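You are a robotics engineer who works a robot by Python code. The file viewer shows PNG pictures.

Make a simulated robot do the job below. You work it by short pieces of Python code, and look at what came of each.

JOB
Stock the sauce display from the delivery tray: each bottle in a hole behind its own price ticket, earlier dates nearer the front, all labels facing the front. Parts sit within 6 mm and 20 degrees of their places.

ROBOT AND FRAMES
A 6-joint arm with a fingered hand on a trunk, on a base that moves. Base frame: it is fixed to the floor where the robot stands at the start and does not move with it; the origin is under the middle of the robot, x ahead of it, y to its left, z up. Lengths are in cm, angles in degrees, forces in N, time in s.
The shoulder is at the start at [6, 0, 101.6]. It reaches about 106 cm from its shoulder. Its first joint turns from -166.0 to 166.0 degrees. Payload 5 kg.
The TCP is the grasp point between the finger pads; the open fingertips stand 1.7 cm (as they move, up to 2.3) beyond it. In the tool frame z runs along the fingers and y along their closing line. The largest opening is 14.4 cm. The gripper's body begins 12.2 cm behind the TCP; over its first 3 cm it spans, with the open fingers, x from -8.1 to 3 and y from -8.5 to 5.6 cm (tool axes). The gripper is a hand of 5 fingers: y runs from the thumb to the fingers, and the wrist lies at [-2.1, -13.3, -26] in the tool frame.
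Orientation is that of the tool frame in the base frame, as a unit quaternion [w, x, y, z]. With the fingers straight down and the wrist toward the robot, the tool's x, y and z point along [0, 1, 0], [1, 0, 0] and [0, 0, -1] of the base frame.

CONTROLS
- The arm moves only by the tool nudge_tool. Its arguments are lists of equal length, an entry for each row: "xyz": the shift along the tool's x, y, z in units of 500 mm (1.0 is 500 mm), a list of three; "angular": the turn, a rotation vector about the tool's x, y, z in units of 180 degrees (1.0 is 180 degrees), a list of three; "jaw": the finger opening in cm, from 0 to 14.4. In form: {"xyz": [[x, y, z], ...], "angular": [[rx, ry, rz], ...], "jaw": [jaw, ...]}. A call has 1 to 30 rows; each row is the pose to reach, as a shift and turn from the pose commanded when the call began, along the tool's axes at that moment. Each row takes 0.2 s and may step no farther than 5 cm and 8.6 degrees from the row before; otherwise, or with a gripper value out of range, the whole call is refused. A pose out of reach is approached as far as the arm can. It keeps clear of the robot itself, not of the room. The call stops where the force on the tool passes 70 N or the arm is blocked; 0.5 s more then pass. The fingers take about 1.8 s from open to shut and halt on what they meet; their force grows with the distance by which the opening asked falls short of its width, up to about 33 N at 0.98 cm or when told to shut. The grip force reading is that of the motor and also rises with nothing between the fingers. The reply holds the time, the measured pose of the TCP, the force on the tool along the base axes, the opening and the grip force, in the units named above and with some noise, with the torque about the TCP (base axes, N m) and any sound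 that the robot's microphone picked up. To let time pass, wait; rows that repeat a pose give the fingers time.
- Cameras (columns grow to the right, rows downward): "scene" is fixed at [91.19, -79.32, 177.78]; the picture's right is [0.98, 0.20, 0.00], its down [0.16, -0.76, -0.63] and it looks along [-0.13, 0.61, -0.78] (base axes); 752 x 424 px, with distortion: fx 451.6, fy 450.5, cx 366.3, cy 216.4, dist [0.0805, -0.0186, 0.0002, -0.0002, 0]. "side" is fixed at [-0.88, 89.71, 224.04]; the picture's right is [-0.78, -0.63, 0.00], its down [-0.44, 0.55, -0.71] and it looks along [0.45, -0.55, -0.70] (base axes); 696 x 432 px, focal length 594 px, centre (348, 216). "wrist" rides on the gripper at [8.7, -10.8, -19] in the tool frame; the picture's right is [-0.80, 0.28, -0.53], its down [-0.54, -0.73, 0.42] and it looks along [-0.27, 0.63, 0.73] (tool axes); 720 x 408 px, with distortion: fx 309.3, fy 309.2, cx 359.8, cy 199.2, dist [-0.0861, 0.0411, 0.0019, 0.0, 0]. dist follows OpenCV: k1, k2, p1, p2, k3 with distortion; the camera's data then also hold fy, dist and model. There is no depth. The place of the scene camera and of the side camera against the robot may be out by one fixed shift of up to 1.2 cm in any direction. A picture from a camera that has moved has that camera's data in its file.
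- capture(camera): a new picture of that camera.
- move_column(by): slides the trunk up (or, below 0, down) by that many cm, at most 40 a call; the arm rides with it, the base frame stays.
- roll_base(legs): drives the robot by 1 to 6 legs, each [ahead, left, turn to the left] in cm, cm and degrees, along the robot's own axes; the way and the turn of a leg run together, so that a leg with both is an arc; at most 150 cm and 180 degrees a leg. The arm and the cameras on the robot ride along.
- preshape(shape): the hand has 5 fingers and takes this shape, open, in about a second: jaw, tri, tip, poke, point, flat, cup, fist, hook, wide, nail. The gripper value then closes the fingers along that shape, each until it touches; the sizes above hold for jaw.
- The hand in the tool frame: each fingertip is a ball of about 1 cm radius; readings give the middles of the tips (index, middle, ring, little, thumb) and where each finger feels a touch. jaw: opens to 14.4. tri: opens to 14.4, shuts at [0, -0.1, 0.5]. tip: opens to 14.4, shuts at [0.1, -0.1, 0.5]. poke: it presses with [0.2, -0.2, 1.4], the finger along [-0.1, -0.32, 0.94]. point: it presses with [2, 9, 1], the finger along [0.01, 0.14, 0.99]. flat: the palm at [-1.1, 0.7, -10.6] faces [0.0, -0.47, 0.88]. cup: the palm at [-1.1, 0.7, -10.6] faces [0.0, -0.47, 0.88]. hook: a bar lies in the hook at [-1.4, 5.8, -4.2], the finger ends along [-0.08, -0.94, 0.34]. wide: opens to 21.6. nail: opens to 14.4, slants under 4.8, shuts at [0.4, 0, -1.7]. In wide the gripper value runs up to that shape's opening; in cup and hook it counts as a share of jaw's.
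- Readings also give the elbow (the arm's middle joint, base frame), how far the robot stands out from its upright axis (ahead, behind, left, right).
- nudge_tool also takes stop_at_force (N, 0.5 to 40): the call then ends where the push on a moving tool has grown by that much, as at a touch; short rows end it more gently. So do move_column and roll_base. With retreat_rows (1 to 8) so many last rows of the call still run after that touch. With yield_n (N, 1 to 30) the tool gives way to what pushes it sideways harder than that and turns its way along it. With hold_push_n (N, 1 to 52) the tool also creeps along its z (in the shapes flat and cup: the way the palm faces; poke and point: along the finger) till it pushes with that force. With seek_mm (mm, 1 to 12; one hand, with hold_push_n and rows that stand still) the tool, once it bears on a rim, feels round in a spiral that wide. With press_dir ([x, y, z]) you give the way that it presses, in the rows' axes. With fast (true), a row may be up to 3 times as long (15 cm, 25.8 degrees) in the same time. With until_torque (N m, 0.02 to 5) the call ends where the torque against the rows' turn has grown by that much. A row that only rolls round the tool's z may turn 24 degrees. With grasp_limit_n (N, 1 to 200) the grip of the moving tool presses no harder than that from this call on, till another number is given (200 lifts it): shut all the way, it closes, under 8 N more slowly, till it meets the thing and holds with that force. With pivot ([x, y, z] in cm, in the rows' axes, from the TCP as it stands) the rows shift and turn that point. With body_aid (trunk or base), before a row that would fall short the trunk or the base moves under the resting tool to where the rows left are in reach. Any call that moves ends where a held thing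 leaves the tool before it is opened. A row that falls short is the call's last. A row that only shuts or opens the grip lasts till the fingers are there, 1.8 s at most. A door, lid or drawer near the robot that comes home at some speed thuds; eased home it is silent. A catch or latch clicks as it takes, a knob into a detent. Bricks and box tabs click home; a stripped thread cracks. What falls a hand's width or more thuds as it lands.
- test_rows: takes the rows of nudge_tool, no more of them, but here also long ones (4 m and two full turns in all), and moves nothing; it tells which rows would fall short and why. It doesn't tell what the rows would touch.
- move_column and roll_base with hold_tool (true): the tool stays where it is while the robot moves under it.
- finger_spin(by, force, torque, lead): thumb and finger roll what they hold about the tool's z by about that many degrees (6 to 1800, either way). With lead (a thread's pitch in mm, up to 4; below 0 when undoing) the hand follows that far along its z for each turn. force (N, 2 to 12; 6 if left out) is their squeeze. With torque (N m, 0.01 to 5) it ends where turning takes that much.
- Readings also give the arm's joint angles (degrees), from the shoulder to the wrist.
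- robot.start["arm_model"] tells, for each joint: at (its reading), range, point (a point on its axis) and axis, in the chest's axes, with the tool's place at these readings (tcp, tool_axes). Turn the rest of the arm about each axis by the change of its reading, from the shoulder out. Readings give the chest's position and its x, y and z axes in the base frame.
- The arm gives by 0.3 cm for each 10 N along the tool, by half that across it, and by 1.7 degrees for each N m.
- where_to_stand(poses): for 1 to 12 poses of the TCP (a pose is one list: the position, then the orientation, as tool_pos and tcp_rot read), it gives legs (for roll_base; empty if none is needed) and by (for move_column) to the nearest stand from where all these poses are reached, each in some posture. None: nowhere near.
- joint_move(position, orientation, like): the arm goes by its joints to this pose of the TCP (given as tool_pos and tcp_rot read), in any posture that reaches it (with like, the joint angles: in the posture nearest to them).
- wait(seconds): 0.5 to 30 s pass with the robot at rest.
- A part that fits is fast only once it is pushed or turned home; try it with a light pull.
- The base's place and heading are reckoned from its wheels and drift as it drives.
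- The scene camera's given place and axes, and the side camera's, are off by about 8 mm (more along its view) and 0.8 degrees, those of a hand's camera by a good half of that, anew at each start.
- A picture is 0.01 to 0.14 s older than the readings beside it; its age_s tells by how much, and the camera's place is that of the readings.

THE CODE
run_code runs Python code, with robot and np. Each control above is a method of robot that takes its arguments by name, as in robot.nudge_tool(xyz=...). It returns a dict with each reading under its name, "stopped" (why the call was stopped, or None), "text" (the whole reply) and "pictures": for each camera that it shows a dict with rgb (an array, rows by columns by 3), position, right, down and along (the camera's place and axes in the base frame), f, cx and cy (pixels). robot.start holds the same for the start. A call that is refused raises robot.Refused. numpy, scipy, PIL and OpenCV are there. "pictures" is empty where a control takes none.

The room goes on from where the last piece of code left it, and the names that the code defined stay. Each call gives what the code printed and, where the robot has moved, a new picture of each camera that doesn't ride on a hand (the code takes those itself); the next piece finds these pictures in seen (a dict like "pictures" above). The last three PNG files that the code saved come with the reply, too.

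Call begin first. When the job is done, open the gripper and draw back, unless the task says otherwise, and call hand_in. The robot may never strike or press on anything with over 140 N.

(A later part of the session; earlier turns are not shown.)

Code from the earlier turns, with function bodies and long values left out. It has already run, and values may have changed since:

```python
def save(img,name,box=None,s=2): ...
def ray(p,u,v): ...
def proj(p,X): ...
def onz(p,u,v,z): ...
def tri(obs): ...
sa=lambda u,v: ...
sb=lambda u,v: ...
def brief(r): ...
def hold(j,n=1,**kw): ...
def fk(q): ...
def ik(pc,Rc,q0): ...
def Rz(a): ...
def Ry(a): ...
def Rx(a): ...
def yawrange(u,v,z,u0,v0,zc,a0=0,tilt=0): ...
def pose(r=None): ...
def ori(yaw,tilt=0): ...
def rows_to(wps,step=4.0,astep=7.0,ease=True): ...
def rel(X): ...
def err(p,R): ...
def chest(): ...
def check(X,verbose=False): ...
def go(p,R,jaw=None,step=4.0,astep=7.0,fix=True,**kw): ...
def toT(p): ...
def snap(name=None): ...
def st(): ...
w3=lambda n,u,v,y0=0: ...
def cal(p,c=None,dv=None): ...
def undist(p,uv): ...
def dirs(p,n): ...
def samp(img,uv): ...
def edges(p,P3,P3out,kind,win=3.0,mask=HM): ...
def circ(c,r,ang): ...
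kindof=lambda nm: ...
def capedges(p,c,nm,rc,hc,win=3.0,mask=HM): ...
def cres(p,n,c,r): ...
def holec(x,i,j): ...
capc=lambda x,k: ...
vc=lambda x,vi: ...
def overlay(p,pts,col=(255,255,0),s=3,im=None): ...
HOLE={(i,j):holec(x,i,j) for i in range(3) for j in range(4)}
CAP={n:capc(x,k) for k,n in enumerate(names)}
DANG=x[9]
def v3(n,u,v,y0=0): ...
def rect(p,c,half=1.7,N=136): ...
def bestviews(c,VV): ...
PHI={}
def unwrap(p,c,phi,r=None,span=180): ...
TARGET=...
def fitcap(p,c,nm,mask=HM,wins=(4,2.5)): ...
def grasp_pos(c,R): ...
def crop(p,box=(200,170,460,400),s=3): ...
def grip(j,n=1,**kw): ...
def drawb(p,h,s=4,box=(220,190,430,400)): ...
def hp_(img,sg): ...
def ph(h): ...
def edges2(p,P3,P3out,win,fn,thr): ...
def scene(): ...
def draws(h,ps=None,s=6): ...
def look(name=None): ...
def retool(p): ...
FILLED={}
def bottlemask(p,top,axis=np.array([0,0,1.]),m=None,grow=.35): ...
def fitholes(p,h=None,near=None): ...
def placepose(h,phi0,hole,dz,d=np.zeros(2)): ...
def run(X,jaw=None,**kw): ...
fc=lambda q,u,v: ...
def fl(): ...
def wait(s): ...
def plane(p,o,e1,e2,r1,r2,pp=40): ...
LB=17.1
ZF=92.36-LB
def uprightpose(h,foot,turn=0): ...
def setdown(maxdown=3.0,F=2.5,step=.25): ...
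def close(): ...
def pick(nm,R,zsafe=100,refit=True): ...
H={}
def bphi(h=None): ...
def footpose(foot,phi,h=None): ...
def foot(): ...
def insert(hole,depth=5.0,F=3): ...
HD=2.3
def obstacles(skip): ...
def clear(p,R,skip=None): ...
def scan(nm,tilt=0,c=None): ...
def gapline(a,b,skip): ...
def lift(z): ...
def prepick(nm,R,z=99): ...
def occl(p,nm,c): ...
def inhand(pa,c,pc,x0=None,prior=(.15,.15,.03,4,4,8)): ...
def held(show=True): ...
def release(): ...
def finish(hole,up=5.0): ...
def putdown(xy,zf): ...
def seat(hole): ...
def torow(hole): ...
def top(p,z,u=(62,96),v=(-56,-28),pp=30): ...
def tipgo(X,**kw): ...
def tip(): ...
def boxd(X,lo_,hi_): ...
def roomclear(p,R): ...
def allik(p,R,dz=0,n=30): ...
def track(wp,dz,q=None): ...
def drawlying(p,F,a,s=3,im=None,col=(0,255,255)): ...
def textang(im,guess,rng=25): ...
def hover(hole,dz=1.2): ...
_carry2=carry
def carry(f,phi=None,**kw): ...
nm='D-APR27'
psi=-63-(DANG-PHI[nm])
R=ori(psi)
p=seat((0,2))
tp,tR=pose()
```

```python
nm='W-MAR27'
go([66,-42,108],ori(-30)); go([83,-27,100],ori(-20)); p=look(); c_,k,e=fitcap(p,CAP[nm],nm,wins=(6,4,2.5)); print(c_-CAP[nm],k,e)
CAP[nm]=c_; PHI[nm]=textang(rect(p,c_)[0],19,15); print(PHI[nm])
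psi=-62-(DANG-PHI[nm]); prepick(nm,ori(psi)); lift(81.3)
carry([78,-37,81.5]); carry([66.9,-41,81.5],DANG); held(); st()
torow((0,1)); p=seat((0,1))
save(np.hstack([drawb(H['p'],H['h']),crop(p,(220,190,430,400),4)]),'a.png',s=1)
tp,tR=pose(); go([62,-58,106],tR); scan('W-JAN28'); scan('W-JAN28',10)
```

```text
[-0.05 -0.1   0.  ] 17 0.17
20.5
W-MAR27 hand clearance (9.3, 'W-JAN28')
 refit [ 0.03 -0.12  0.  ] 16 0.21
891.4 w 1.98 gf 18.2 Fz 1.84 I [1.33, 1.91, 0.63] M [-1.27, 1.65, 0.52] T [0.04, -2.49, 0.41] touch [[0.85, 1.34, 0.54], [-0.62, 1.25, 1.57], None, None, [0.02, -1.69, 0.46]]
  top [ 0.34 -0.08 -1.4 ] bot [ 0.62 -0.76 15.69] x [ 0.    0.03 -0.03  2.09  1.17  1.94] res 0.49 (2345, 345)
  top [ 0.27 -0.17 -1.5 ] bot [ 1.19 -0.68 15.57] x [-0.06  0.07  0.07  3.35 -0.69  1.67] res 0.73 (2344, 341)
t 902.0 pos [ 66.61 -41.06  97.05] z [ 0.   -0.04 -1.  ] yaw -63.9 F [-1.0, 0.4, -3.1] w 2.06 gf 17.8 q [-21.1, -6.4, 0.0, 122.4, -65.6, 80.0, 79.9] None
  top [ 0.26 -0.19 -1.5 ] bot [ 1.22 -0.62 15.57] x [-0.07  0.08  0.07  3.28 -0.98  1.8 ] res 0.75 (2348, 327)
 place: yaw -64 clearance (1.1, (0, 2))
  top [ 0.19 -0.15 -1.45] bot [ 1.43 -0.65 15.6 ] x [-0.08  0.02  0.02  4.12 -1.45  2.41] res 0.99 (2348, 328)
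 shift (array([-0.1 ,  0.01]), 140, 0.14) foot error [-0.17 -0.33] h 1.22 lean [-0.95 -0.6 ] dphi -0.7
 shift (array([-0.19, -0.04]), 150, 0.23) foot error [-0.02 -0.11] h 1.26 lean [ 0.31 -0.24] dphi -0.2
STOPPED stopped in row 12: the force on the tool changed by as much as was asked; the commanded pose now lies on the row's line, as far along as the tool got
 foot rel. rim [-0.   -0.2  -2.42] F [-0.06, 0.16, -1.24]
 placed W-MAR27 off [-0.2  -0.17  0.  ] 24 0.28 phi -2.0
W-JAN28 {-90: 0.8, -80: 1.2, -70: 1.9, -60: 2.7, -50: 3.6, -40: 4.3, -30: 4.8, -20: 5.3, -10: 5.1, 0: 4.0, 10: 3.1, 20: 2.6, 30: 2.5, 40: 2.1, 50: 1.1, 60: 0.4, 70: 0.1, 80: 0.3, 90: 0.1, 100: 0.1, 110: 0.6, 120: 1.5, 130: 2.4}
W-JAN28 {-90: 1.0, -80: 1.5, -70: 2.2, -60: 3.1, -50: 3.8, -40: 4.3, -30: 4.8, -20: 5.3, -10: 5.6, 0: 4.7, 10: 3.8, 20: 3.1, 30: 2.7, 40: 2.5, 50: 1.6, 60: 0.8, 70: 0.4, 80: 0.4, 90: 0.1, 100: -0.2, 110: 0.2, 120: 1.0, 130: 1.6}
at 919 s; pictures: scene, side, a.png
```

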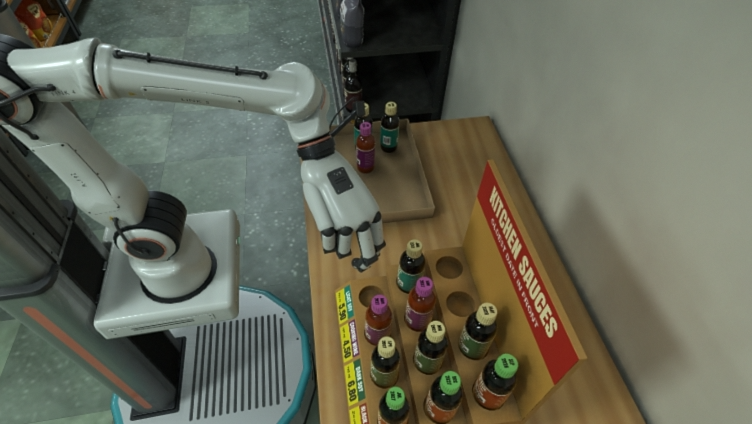

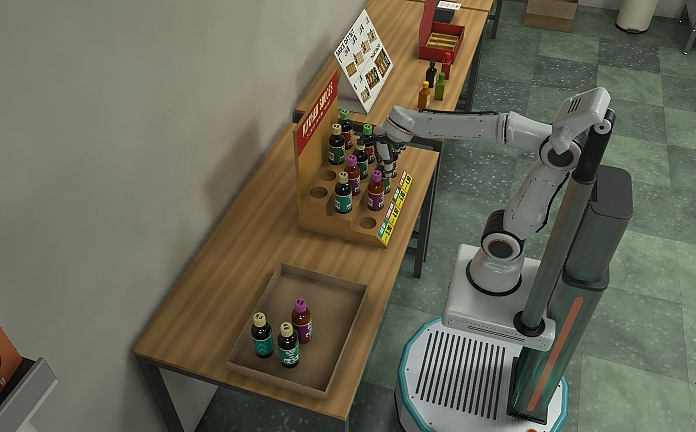

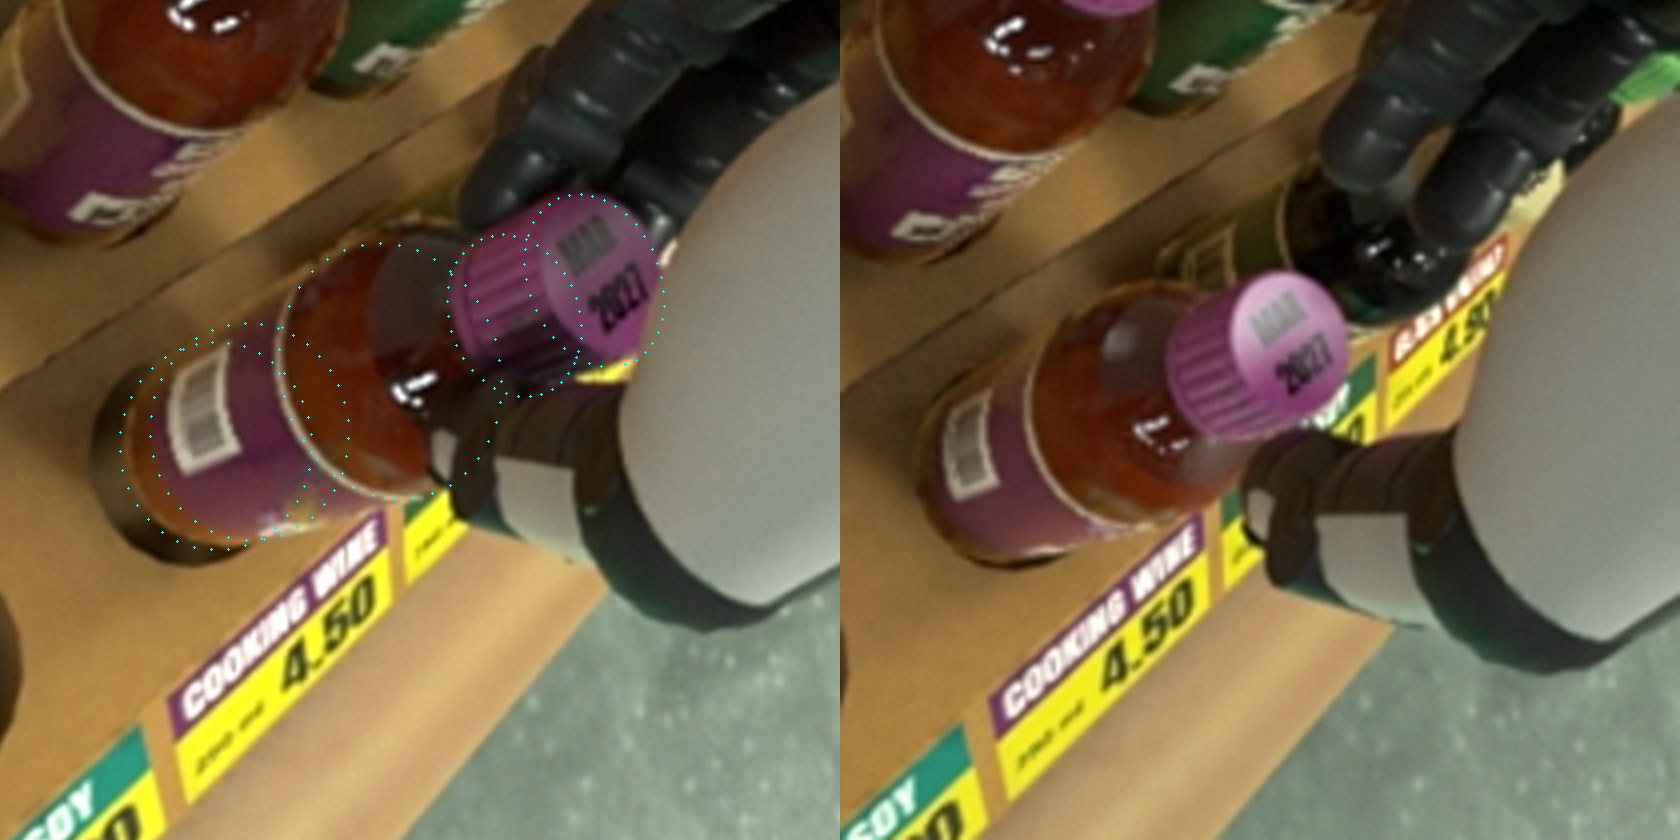

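```python
nm='W-JAN28'; GD=1.55
go([66,-40,108],ori(-40)); go([73,-14,101],ori(-40,5)); p=look(); c_,k,e=fitcap(p,CAP[nm],nm); print(c_-CAP[nm],k,e,textang(rect(p,c_)[0],-4,15))
R=ori(-80-(DANG-PHI[nm]),10); g=grasp_pos(CAP[nm],R)
ok=check(rows_to([([g[0],g[1],98],R),(g,R),(g+[0,0,2],R)]),True); print(ok)
if ok:
    prepick(nm,R,98); lift(ZF+1.3); carry([76,-23,ZF+1.3]); carry([76.5,-23.5,81.3]); carry([81,-37,81.5],DANG); held(); st()
    torow((2,1)); p=seat((2,1))
    save(np.hstack([drawb(H['p'],H['h']),crop(p,(220,190,430,400),4)]),'a.png',s=1)
    tp,tR=pose(); go([76,-56,110],ori(-65,10)); scan('L-OCT27'); scan('L-FEB27'); scan('p00',0,HOLE[0,0]+[0,0,LB-HD])
```

```text
[-0.03  0.05  0.  ] 19 0.12 -3.0
ik err 0.0 jump 5 min [-48.  11.   0.  73. -72.  81.  77.] max [-43.  34.   0.  97. -62. 116. 107.]
True
W-JAN28 hand clearance (1.4, 'L-OCT27')
934.5 w 2.18 gf 17.8 Fz -0.06 I [1.17, 2.12, 0.56] M [-1.35, 1.97, 0.49] T [0.11, -2.3, 0.43] touch [[0.81, 1.45, 0.49], [-0.9, 1.37, 0.69], None, None, [0.01, -1.47, 0.38]]
  top [ 0.49  0.06 -0.97] bot [-2.28 -0.21 15.9 ] x [ 0.02 -0.14  0.05  0.89 -0.57 -1.3 ] res 0.5 (1971, 390)
  top [ 0.55  0.4  -0.52] bot [-2.38 -0.19 16.32] x [ 0.18 -0.43 -0.38  1.85  0.12 -2.82] res 0.93 (1973, 390)
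t 944.0 pos [ 80.7  -36.94  97.68] z [ 0.16  0.02 -0.99] yaw -78.9 F [0.7, -0.1, -3.1] w 2.22 gf 18.2 q [-20.3, 14.6, 0.0, 97.6, -65.7, 84.2, 93.1] None
  top [ 0.4   0.06 -0.91] bot [-2.38 -0.14 15.96] x [-0.06 -0.16 -0.02  0.67 -0.58 -1.02] res 0.63 (1973, 355)
 place: yaw -79 clearance (0.7, (2, 2))
  top [ 0.4   0.05 -0.93] bot [-2.29 -0.11 15.96] x [-0.05 -0.15 -0.01  0.54 -0.91 -0.3 ] res 0.82 (1971, 396)
 shift (array([-0.13,  0.11]), 46, 0.19) foot error [-0.01 -0.08] h 1.22 lean [-0.32  0.  ] dphi -1.1
STOPPED stopped in row 13: the force on the tool changed by as much as was asked; the commanded pose now lies on the row's line, as far along as the tool got
 foot rel. rim [ 0.18  0.17 -2.43] F [0.12, -0.01, -2.08]
 placed W-JAN28 off [-0.12  0.07  0.  ] 20 0.27 phi 7.0
L-OCT27 {-90: 4.6, -80: 4.0, -70: 3.5, -60: 2.7, -50: 1.7, -40: 0.8, -30: 0.1, -20: -0.1, -10: 0.2, 0: -0.0, 10: -0.0, 20: 0.4, 30: 1.2, 40: 2.2, 50: 2.7, 60: 3.1, 70: 3.2, 80: 3.5, 90: 3.8, 100: 4.1, 110: 4.3, 120: 3.8, 130: 3.0}
L-FEB27 {-90: 3.8, -80: 4.1, -70: 4.3, -60: 3.8, -50: 3.0, -40: 2.1, -30: 1.4, -20: 0.8, -10: 0.5, 0: 0.6, 10: 1.0, 20: 1.7, 30: 2.5, 40: 3.4, 50: 4.1, 60: 4.6, 70: 5.1, 80: 5.2, 90: 4.6, 100: 4.0, 110: 3.5, 120: 2.7, 130: 1.7}
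p00 {-90: 0.8, -80: 0.6, -70: 0.9, -60: 1.6, -50: 1.4, -40: 0.4, -30: -0.3, -20: -1.1, -10: -1.1, 0: -1.1, 10: -1.1, 20: -0.5, 30: 0.1, 40: 0.6, 50: -0.6, 60: -1.1, 70: -0.7, 80: 0.0, 90: 0.6, 100: 1.1, 110: 1.9, 120: 2.7, 130: 2.6}
at 962 s; pictures: scene, side, a.png
```

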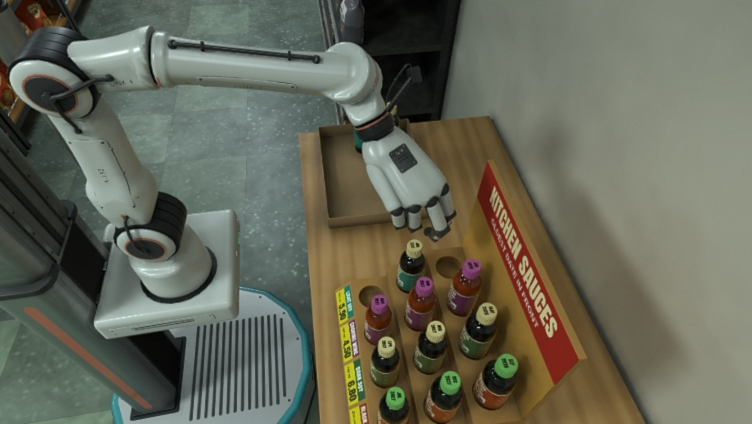

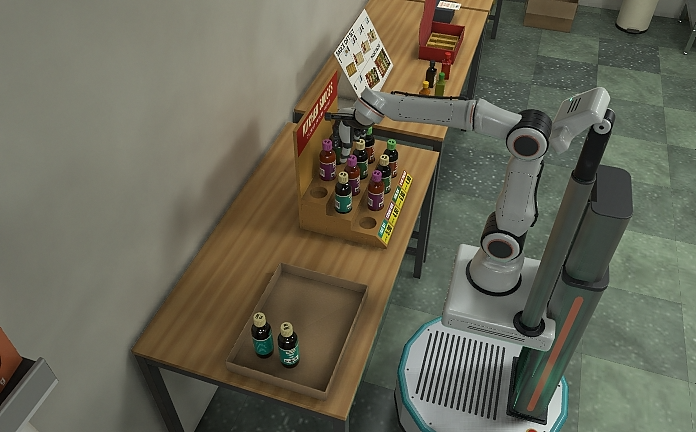

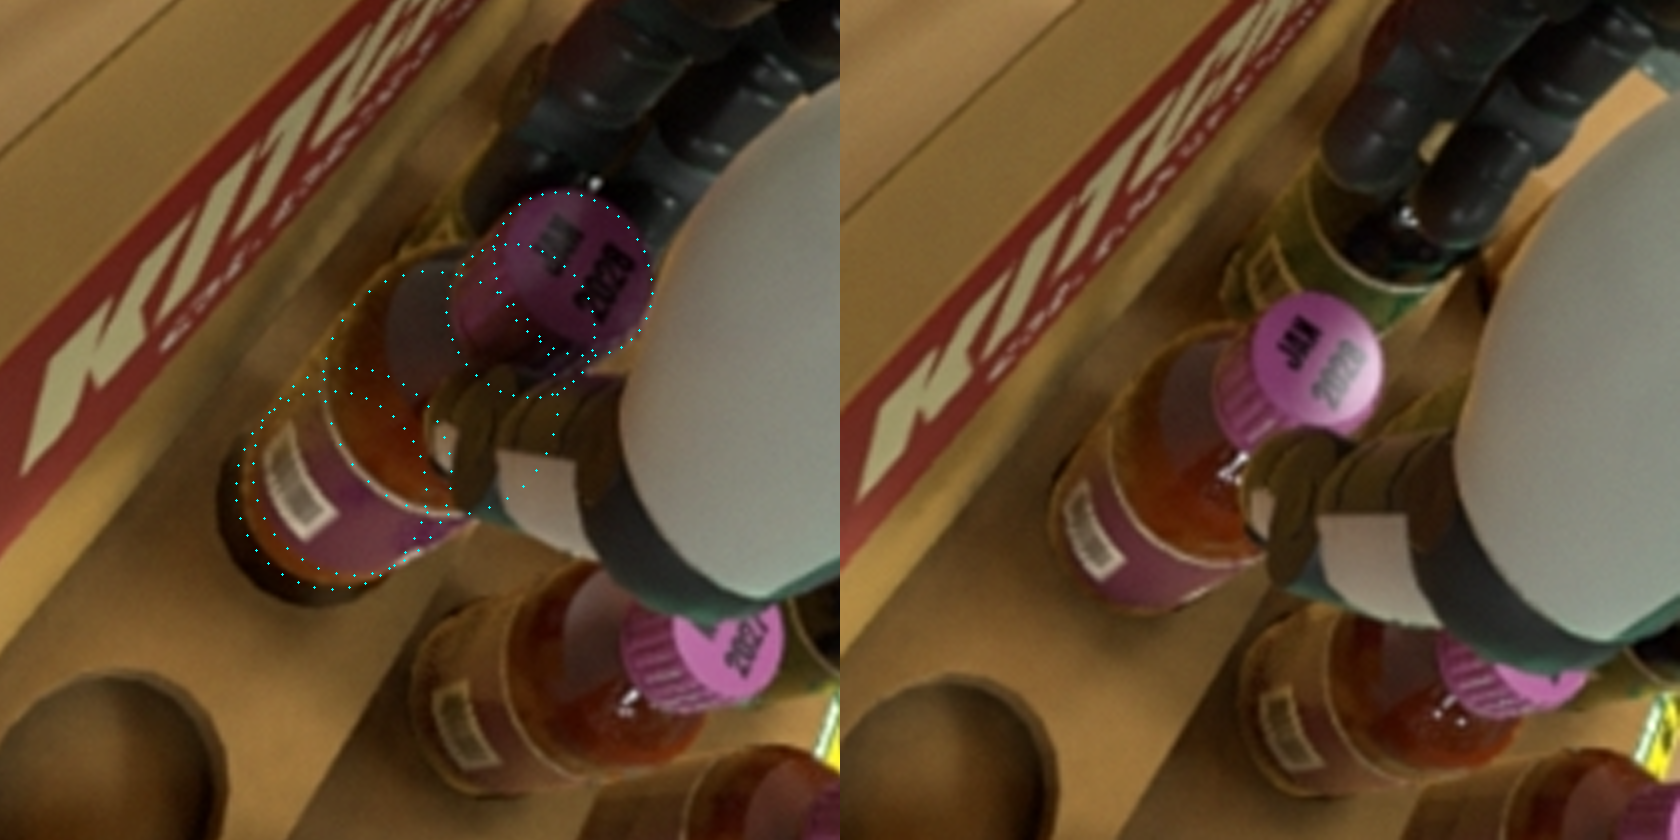

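```python
nm='L-OCT27'; GD=1.68
go([72,-30,108],ori(-50)); go([73,-3,101],ori(-55))
prepick(nm,ori(-57)); lift(ZF+1.3); carry([73,-10,ZF+1.3]); carry([77,-22,ZF+1.3],65); held()
p=putdown([77,-22],ZF)
GD=1.55; psi=-80-(DANG-PHI[nm]); R=ori(psi,10); print(psi)
prepick(nm,R); lift(81.3); carry([81,-37,81.5],DANG); held(); st()
torow((2,0)); p=seat((2,0))
save(np.hstack([drawb(H['p'],H['h']),crop(p,(220,190,430,400),4)]),'a.png',s=1)
go([76,-46,110],ori(-65,10)); scan('L-FEB27')
```

```text
L-OCT27 hand clearance (2.4, 'L-FEB27')
 refit [-0.06 -0.05  0.  ] 29 0.16
979.1 w 2.24 gf 12.8 Fz 0.08 I [1.21, 1.98, 0.62] M [-1.21, 1.82, 0.44] T [-0.05, -2.5, 0.43] touch [[0.77, 1.39, 0.61], [-0.83, 1.18, 0.55], None, None, [0.01, -1.77, 0.34]]
  top [-0.02 -0.03 -1.17] bot [ 0.13 -0.2  15.93] x [ 0.02 -0.12  0.    0.84 -0.41  0.59] res 0.54 (2325, 348)
  top [ 0.07 -0.08 -1.19] bot [-0.11 -0.32 15.91] x [ 0.03 -0.04  0.02  0.44  0.66 -1.2 ] res 0.7 (2323, 332)
STOPPED stopped in row 5: the force on the tool changed by as much as was asked; the commanded pose now lies on the row's line, as far along as the tool got
 down: foot [ 76.92 -21.96  75.26] F [-0.03, -0.28, -2.57]
 stands at [ 76.92 -21.87  92.36] 27 0.11 phi 64.68383567471528 expected 63.2
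-13.820585531443953
L-OCT27 hand clearance (17.5, 'L-FEB27')
 refit [0.11 0.03 0.  ] 16 0.07
1009.3 w 2.14 gf 13.3 Fz -0.12 I [1.18, 1.47, 0.48] M [-1.21, 1.85, 0.52] T [-0.02, -2.65, 0.38] touch [[0.7, 0.85, 0.45], [-0.91, 1.09, 0.57], None, None, [-0.05, -1.86, 0.44]]
  top [ 0.2  -0.13 -1.04] bot [-2.36 -0.24 15.87] x [ 0.03 -0.07  0.01  1.11  0.11 -2.09] res 0.38 (1971, 400)
  top [ 0.16 -0.17 -1.1 ] bot [-2.33 -0.26 15.82] x [-0.02 -0.1   0.07  1.3   0.   -0.41] res 0.71 (1972, 391)
t 1017.3 pos [ 81.21 -37.02  97.56] z [ 0.15  0.02 -0.99] yaw -77.8 F [-0.9, 0.1, -3.4] w 2.04 gf 17.8 q [-19.9, 15.4, 0.0, 96.5, -65.3, 84.0, 91.0] None
  top [ 0.18 -0.18 -1.09] bot [-2.25 -0.24 15.84] x [-0.02 -0.07  0.06  1.47 -0.2  -0.62] res 0.64 (1972, 377)
 place: yaw -78 clearance (0.5, (2, 1))
  top [ 0.22 -0.2  -1.11] bot [-2.16 -0.23 15.82] x [-0.03 -0.03  0.09  1.61 -0.31 -1.44] res 0.9 (1972, 384)
 shift (array([-0.02, -0.06]), 22, 0.13) foot error [-0.15 -0.18] h 1.38 lean [-0.58  0.09] dphi -1.0
 shift (array([ 0.09, -0.05]), 26, 0.16) foot error [-0.02  0.02] h 1.31 lean [-0.62  0.12] dphi -1.3
STOPPED stopped in row 12: the force on the tool changed by as much as was asked; the commanded pose now lies on the row's line, as far along as the tool got
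 foot rel. rim [ 0.16 -0.17 -2.15] F [-0.01, 0.13, -2.29]
 placed L-OCT27 off [-0.03  0.2   0.  ] 25 0.14 phi 1.0
L-FEB27 {-90: 43.9, -80: 43.8, -70: 43.9, -60: 44.3, -50: 44.1, -40: 43.7, -30: 43.6, -20: 43.7, -10: 44.1, 0: 44.8, 10: 45.7, 20: 46.4, 30: 46.7, 40: 46.6, 50: 45.9, 60: 45.4, 70: 44.9, 80: 44.6, 90: 44.5, 100: 44.6, 110: 44.8, 120: 45.3, 130: 45.9}
at 1035 s; pictures: scene, side, a.png
```

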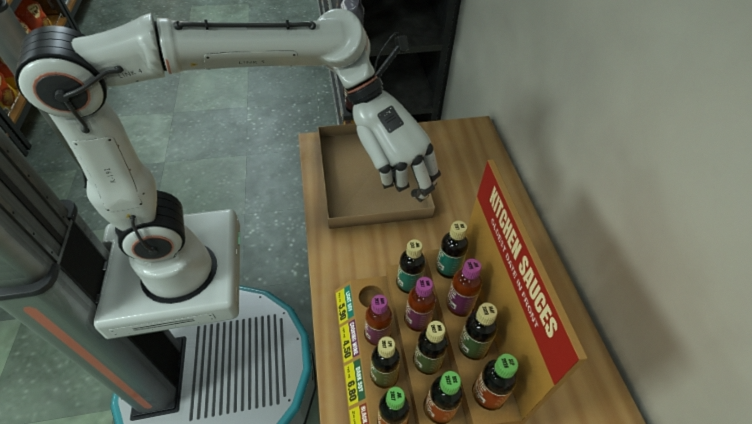

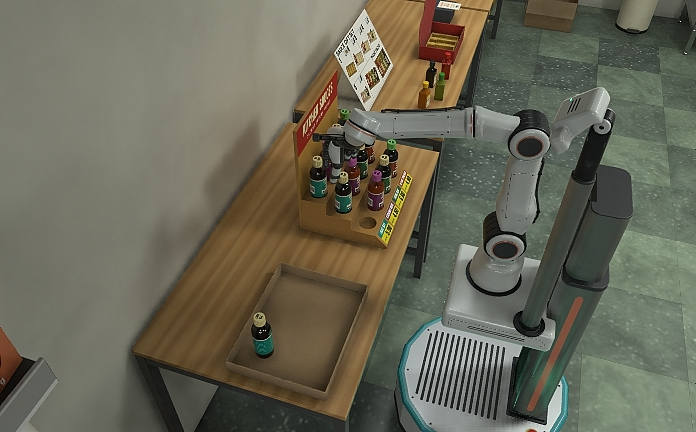

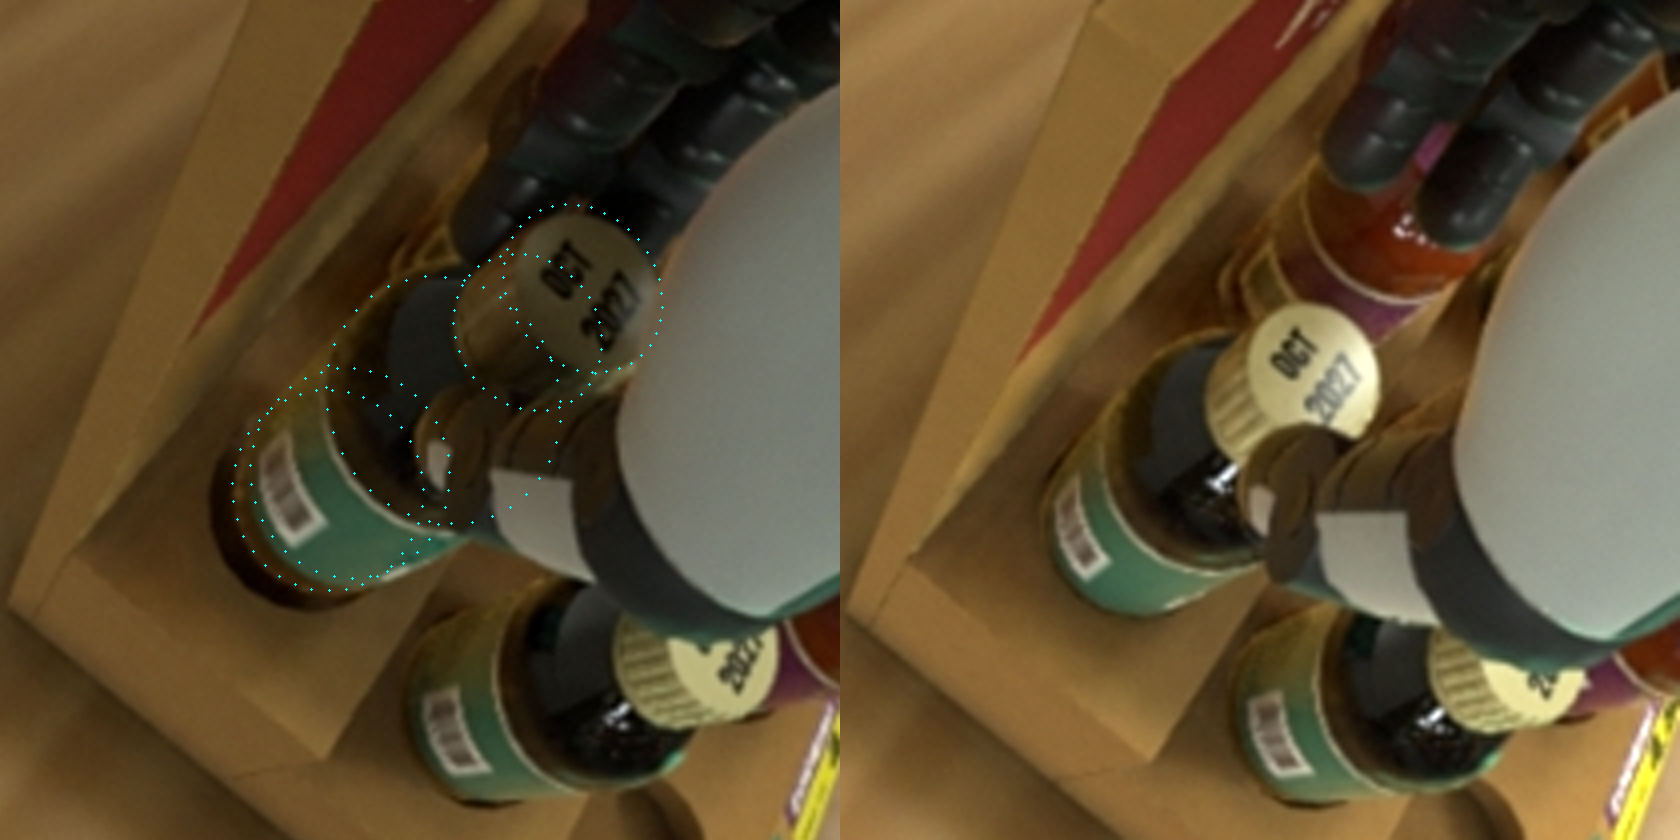

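```python
nm='L-FEB27'; GD=1.68
go([76,-25,106],ori(0)); go([81,-4,100],ori(35))
prepick(nm,ori(40)); lift(ZF+1.3); carry([72,-21,ZF+1.3],100); held()
p=putdown([72,-21],ZF)
psi=-61-(DANG-PHI[nm]); R=ori(psi); print(psi)
prepick(nm,R); lift(81.3); carry([68,-37,81.5],bphi()-40); carry([66.9,-40,81.5],DANG); held(); st()
torow((0,0)); p=seat((0,0))
save(np.hstack([drawb(H['p'],H['h']),crop(p,(220,190,430,400),4)]),'a.png',s=1)
tp,tR=pose(); go([60,-52,108],tR)
```

```text
L-FEB27 hand clearance (46.6, (1, 0))
 refit [ 0.   -0.06  0.  ] 29 0.11
1050.2 w 2.02 gf 18.0 Fz 0.09 I [1.34, 1.82, 0.64] M [-1.36, 1.63, 0.47] T [0.04, -2.61, 0.3] touch [[0.81, 1.18, 0.6], [-0.87, 1.01, 0.52], None, None, [-0.07, -1.81, 0.39]]
  top [ 0.09 -0.27 -1.12] bot [ 0.06 -0.1  15.98] x [ 0.09 -0.01 -0.03 -0.26 -0.17 -0.41] res 0.28 (2353, 372)
  top [ 0.1  -0.22 -1.14] bot [ 0.29 -0.34 15.96] x [ 0.09  0.03 -0.02 -0.31  1.06 -0.44] res 0.45 (2347, 377)
STOPPED stopped in row 5: the force on the tool changed by as much as was asked; the commanded pose now lies on the row's line, as far along as the tool got
 down: foot [ 71.89 -20.91  75.39] F [0.44, 0.06, -3.12]
 stands at [ 72.07 -21.12  92.36] 19 0.22 phi 99.08543178067337 expected 100.1
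39.58101057451414
L-FEB27 hand clearance (26.9, (1, 0))
 refit [-0.11  0.18  0.  ] 25 0.15
1077.9 w 1.84 gf 12.6 Fz 0.11 I [1.29, 1.51, 0.64] M [-1.26, 1.66, 0.53] T [0.04, -2.78, 0.43] touch [[0.96, 0.84, 0.62], [-0.86, 0.91, 0.51], None, None, [0.02, -1.94, 0.37]]
  top [ 0.04 -0.37 -1.13] bot [ 0.24 -0.5  15.97] x [-0.1  -0.01  0.05  0.2   0.4   3.27] res 0.4 (2342, 362)
  top [ 0.09 -0.43 -1.16] bot [ 0.21 -0.43 15.94] x [-0.17 -0.01  0.07  0.26 -0.13  2.79] res 0.78 (2338, 359)
t 1089.4 pos [ 67.06 -40.13  97.37] z [-0.   -0.01 -1.  ] yaw -64.5 F [-0.3, 1.1, -2.7] w 1.74 gf 18.0 q [-20.9, -5.6, 0.0, 120.5, -63.7, 80.4, 79.1] None
  top [ 0.09 -0.44 -1.16] bot [ 0.23 -0.46 15.94] x [-0.17 -0.01  0.08  0.28 -0.03  2.18] res 0.74 (2341, 357)
 place: yaw -65 clearance (1.1, (0, 1))
  top [ 0.08 -0.44 -1.16] bot [ 0.32 -0.49 15.94] x [-0.18 -0.01  0.08  0.48  0.25  2.17] res 0.89 (2344, 357)
 shift (array([-0.11,  0.  ]), 16, 0.12) foot error [-0.18 -0.18] h 1.35 lean [-0.29 -0.4 ] dphi 1.3
 shift (array([-0.1, -0.1]), 20, 0.13) foot error [ 0.03 -0.09] h 1.3 lean [-0.13 -0.3 ] dphi 1.4
STOPPED stopped in row 13: the force on the tool changed by as much as was asked; the commanded pose now lies on the row's line, as far along as the tool got
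 foot rel. rim [ 0.05 -0.03 -2.27] F [0.04, 0.16, -1.67]
 placed L-FEB27 off [-0.02  0.06  0.  ] 27 0.19 phi -2.0
at 1106 s; pictures: scene, side, a.png
```

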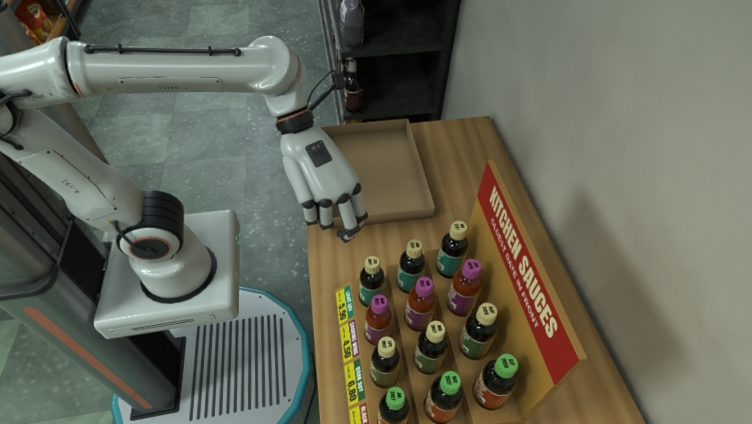

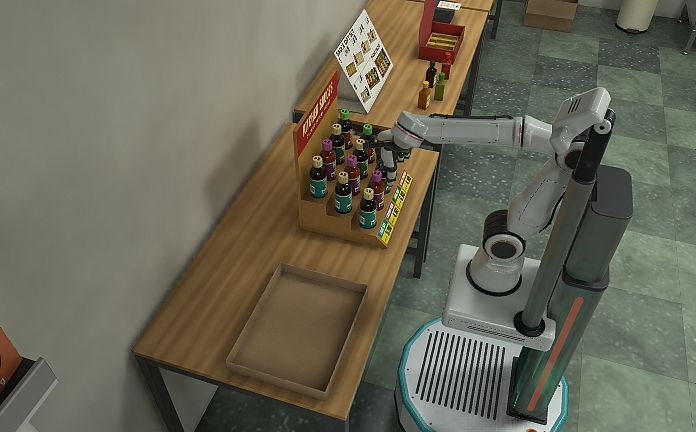

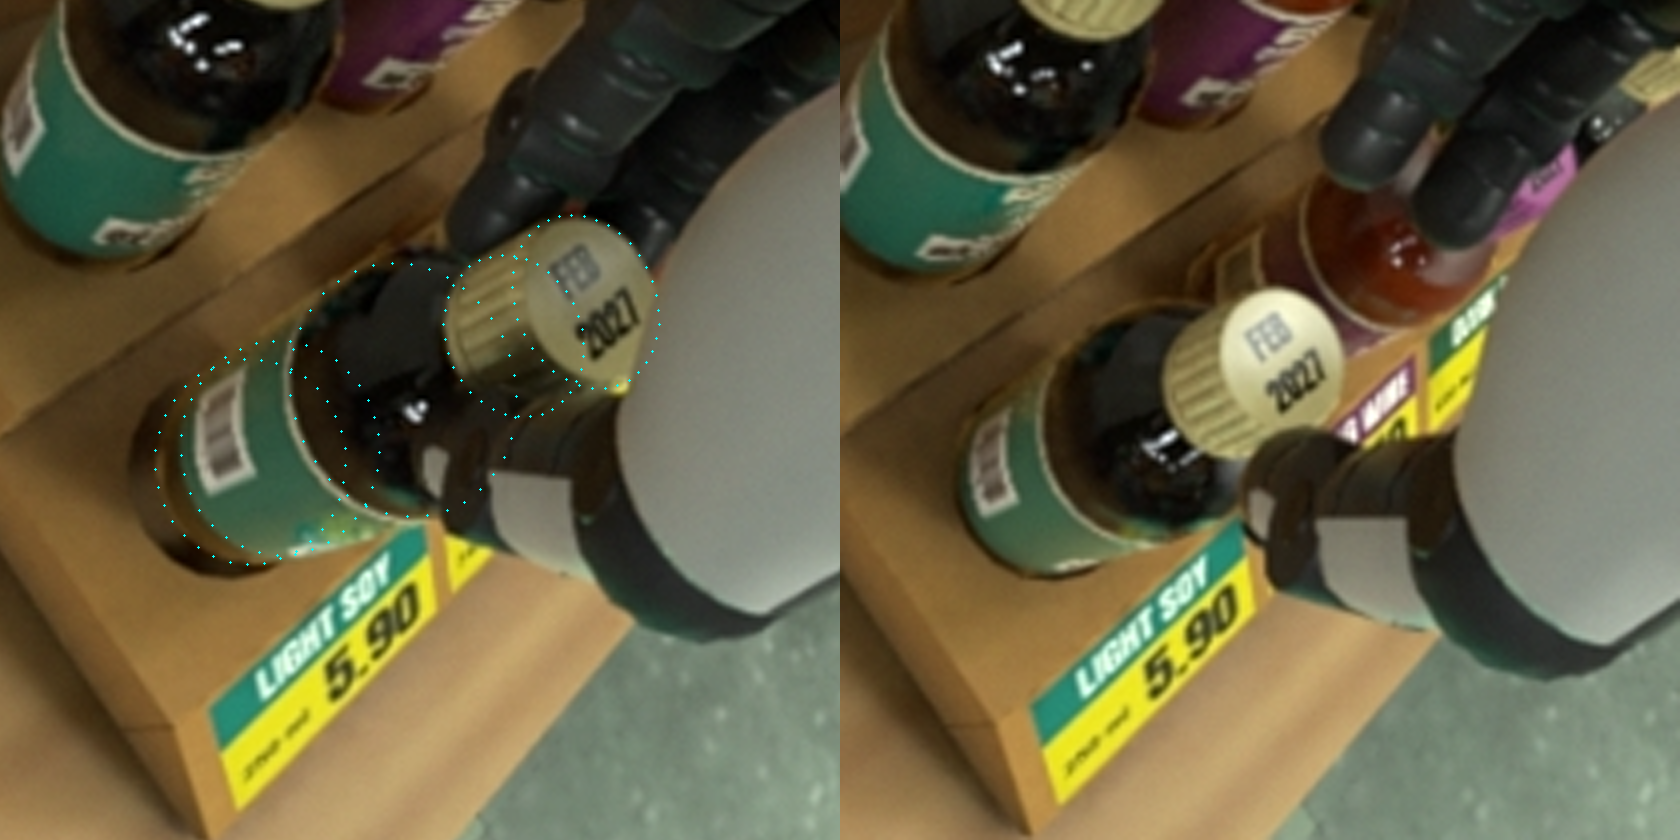

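```python
FV={}
for n,p_,y in [('a',[66,-66,111],0),('b',[66,-80,111],0),('c',[72,-86,113],0),('d',[58,-84,105],0),('e',[57,-72,102],0)]:
    go(p_,ori(y)); wait(.5); FV[n]=look()
ims={}
for nm,k in TARGET.items():
    top_=FILLED[k]; bv=bestviews(top_,FV)[:4]; ob=[];angs=[]
    for n in bv:
        c_,cnt,e=fitcap(FV[n],top_,nm,wins=(4,2.5))
        if c_ is None or cnt<12: continue
        ob.append((FV[n],*proj(FV[n],c_)[0])); im=rect(FV[n],c_)[0]; angs.append(textang(im,0,25)-DANG); ims.setdefault(k,im)
    X=tri(ob)[0] if len(ob)>1 else top_*np.nan
    print(nm,k,'cap offset',X-top_,'turn',np.array(angs).round(0))
save((np.vstack([np.hstack([ims[i,j] for j in range(4)]) for i in (2,1,0)])*1.2).clip(0,255),'a.png',s=2)
save(FV['d']['rgb'],'b.png',(0,0,480,408),3); save(FV['e']['rgb'],'c.png',(0,0,480,408),3)
```

```text
L-FEB27 (0, 0) cap offset [ 0.04  0.06 -0.08] turn [-1. -1. -1. -1.]
L-JUN27 (1, 0) cap offset [ 0.03 -0.04 -0.14] turn [0. 1. 2. 4.]
L-OCT27 (2, 0) cap offset [ 0.02  0.16 -0.17] turn [2. 1. 4.]
W-MAR27 (0, 1) cap offset [-0.04 -0.2  -0.03] turn [-1. -1. -2. -0.]
W-NOV27 (1, 1) cap offset [ 0.02  0.03 -0.06] turn [-1. -1.  1.  2.]
W-JAN28 (2, 1) cap offset [-0.01  0.12 -0.16] turn [2. 3. 3.]
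D-APR27 (0, 2) cap offset [-0.23  0.07  0.16] turn [-1. -1. -1.]
D-AUG27 (1, 2) cap offset [-0.22 -0.14  0.12] turn [2. 2. 3.]
D-MAY28 (2, 2) cap offset [-0.18 -0.01 -0.08] turn [1. 1. 1. 1.]
V-JUL27 (0, 3) cap offset [nan nan nan] turn [-1.]
V-DEC27 (1, 3) cap offset [nan nan nan] turn [1.]
V-SEP28 (2, 3) cap offset [-0.11 -0.07  0.07] turn [2. 3.]
at 1123 s; pictures: scene, side, a.png, b.png, c.png
```

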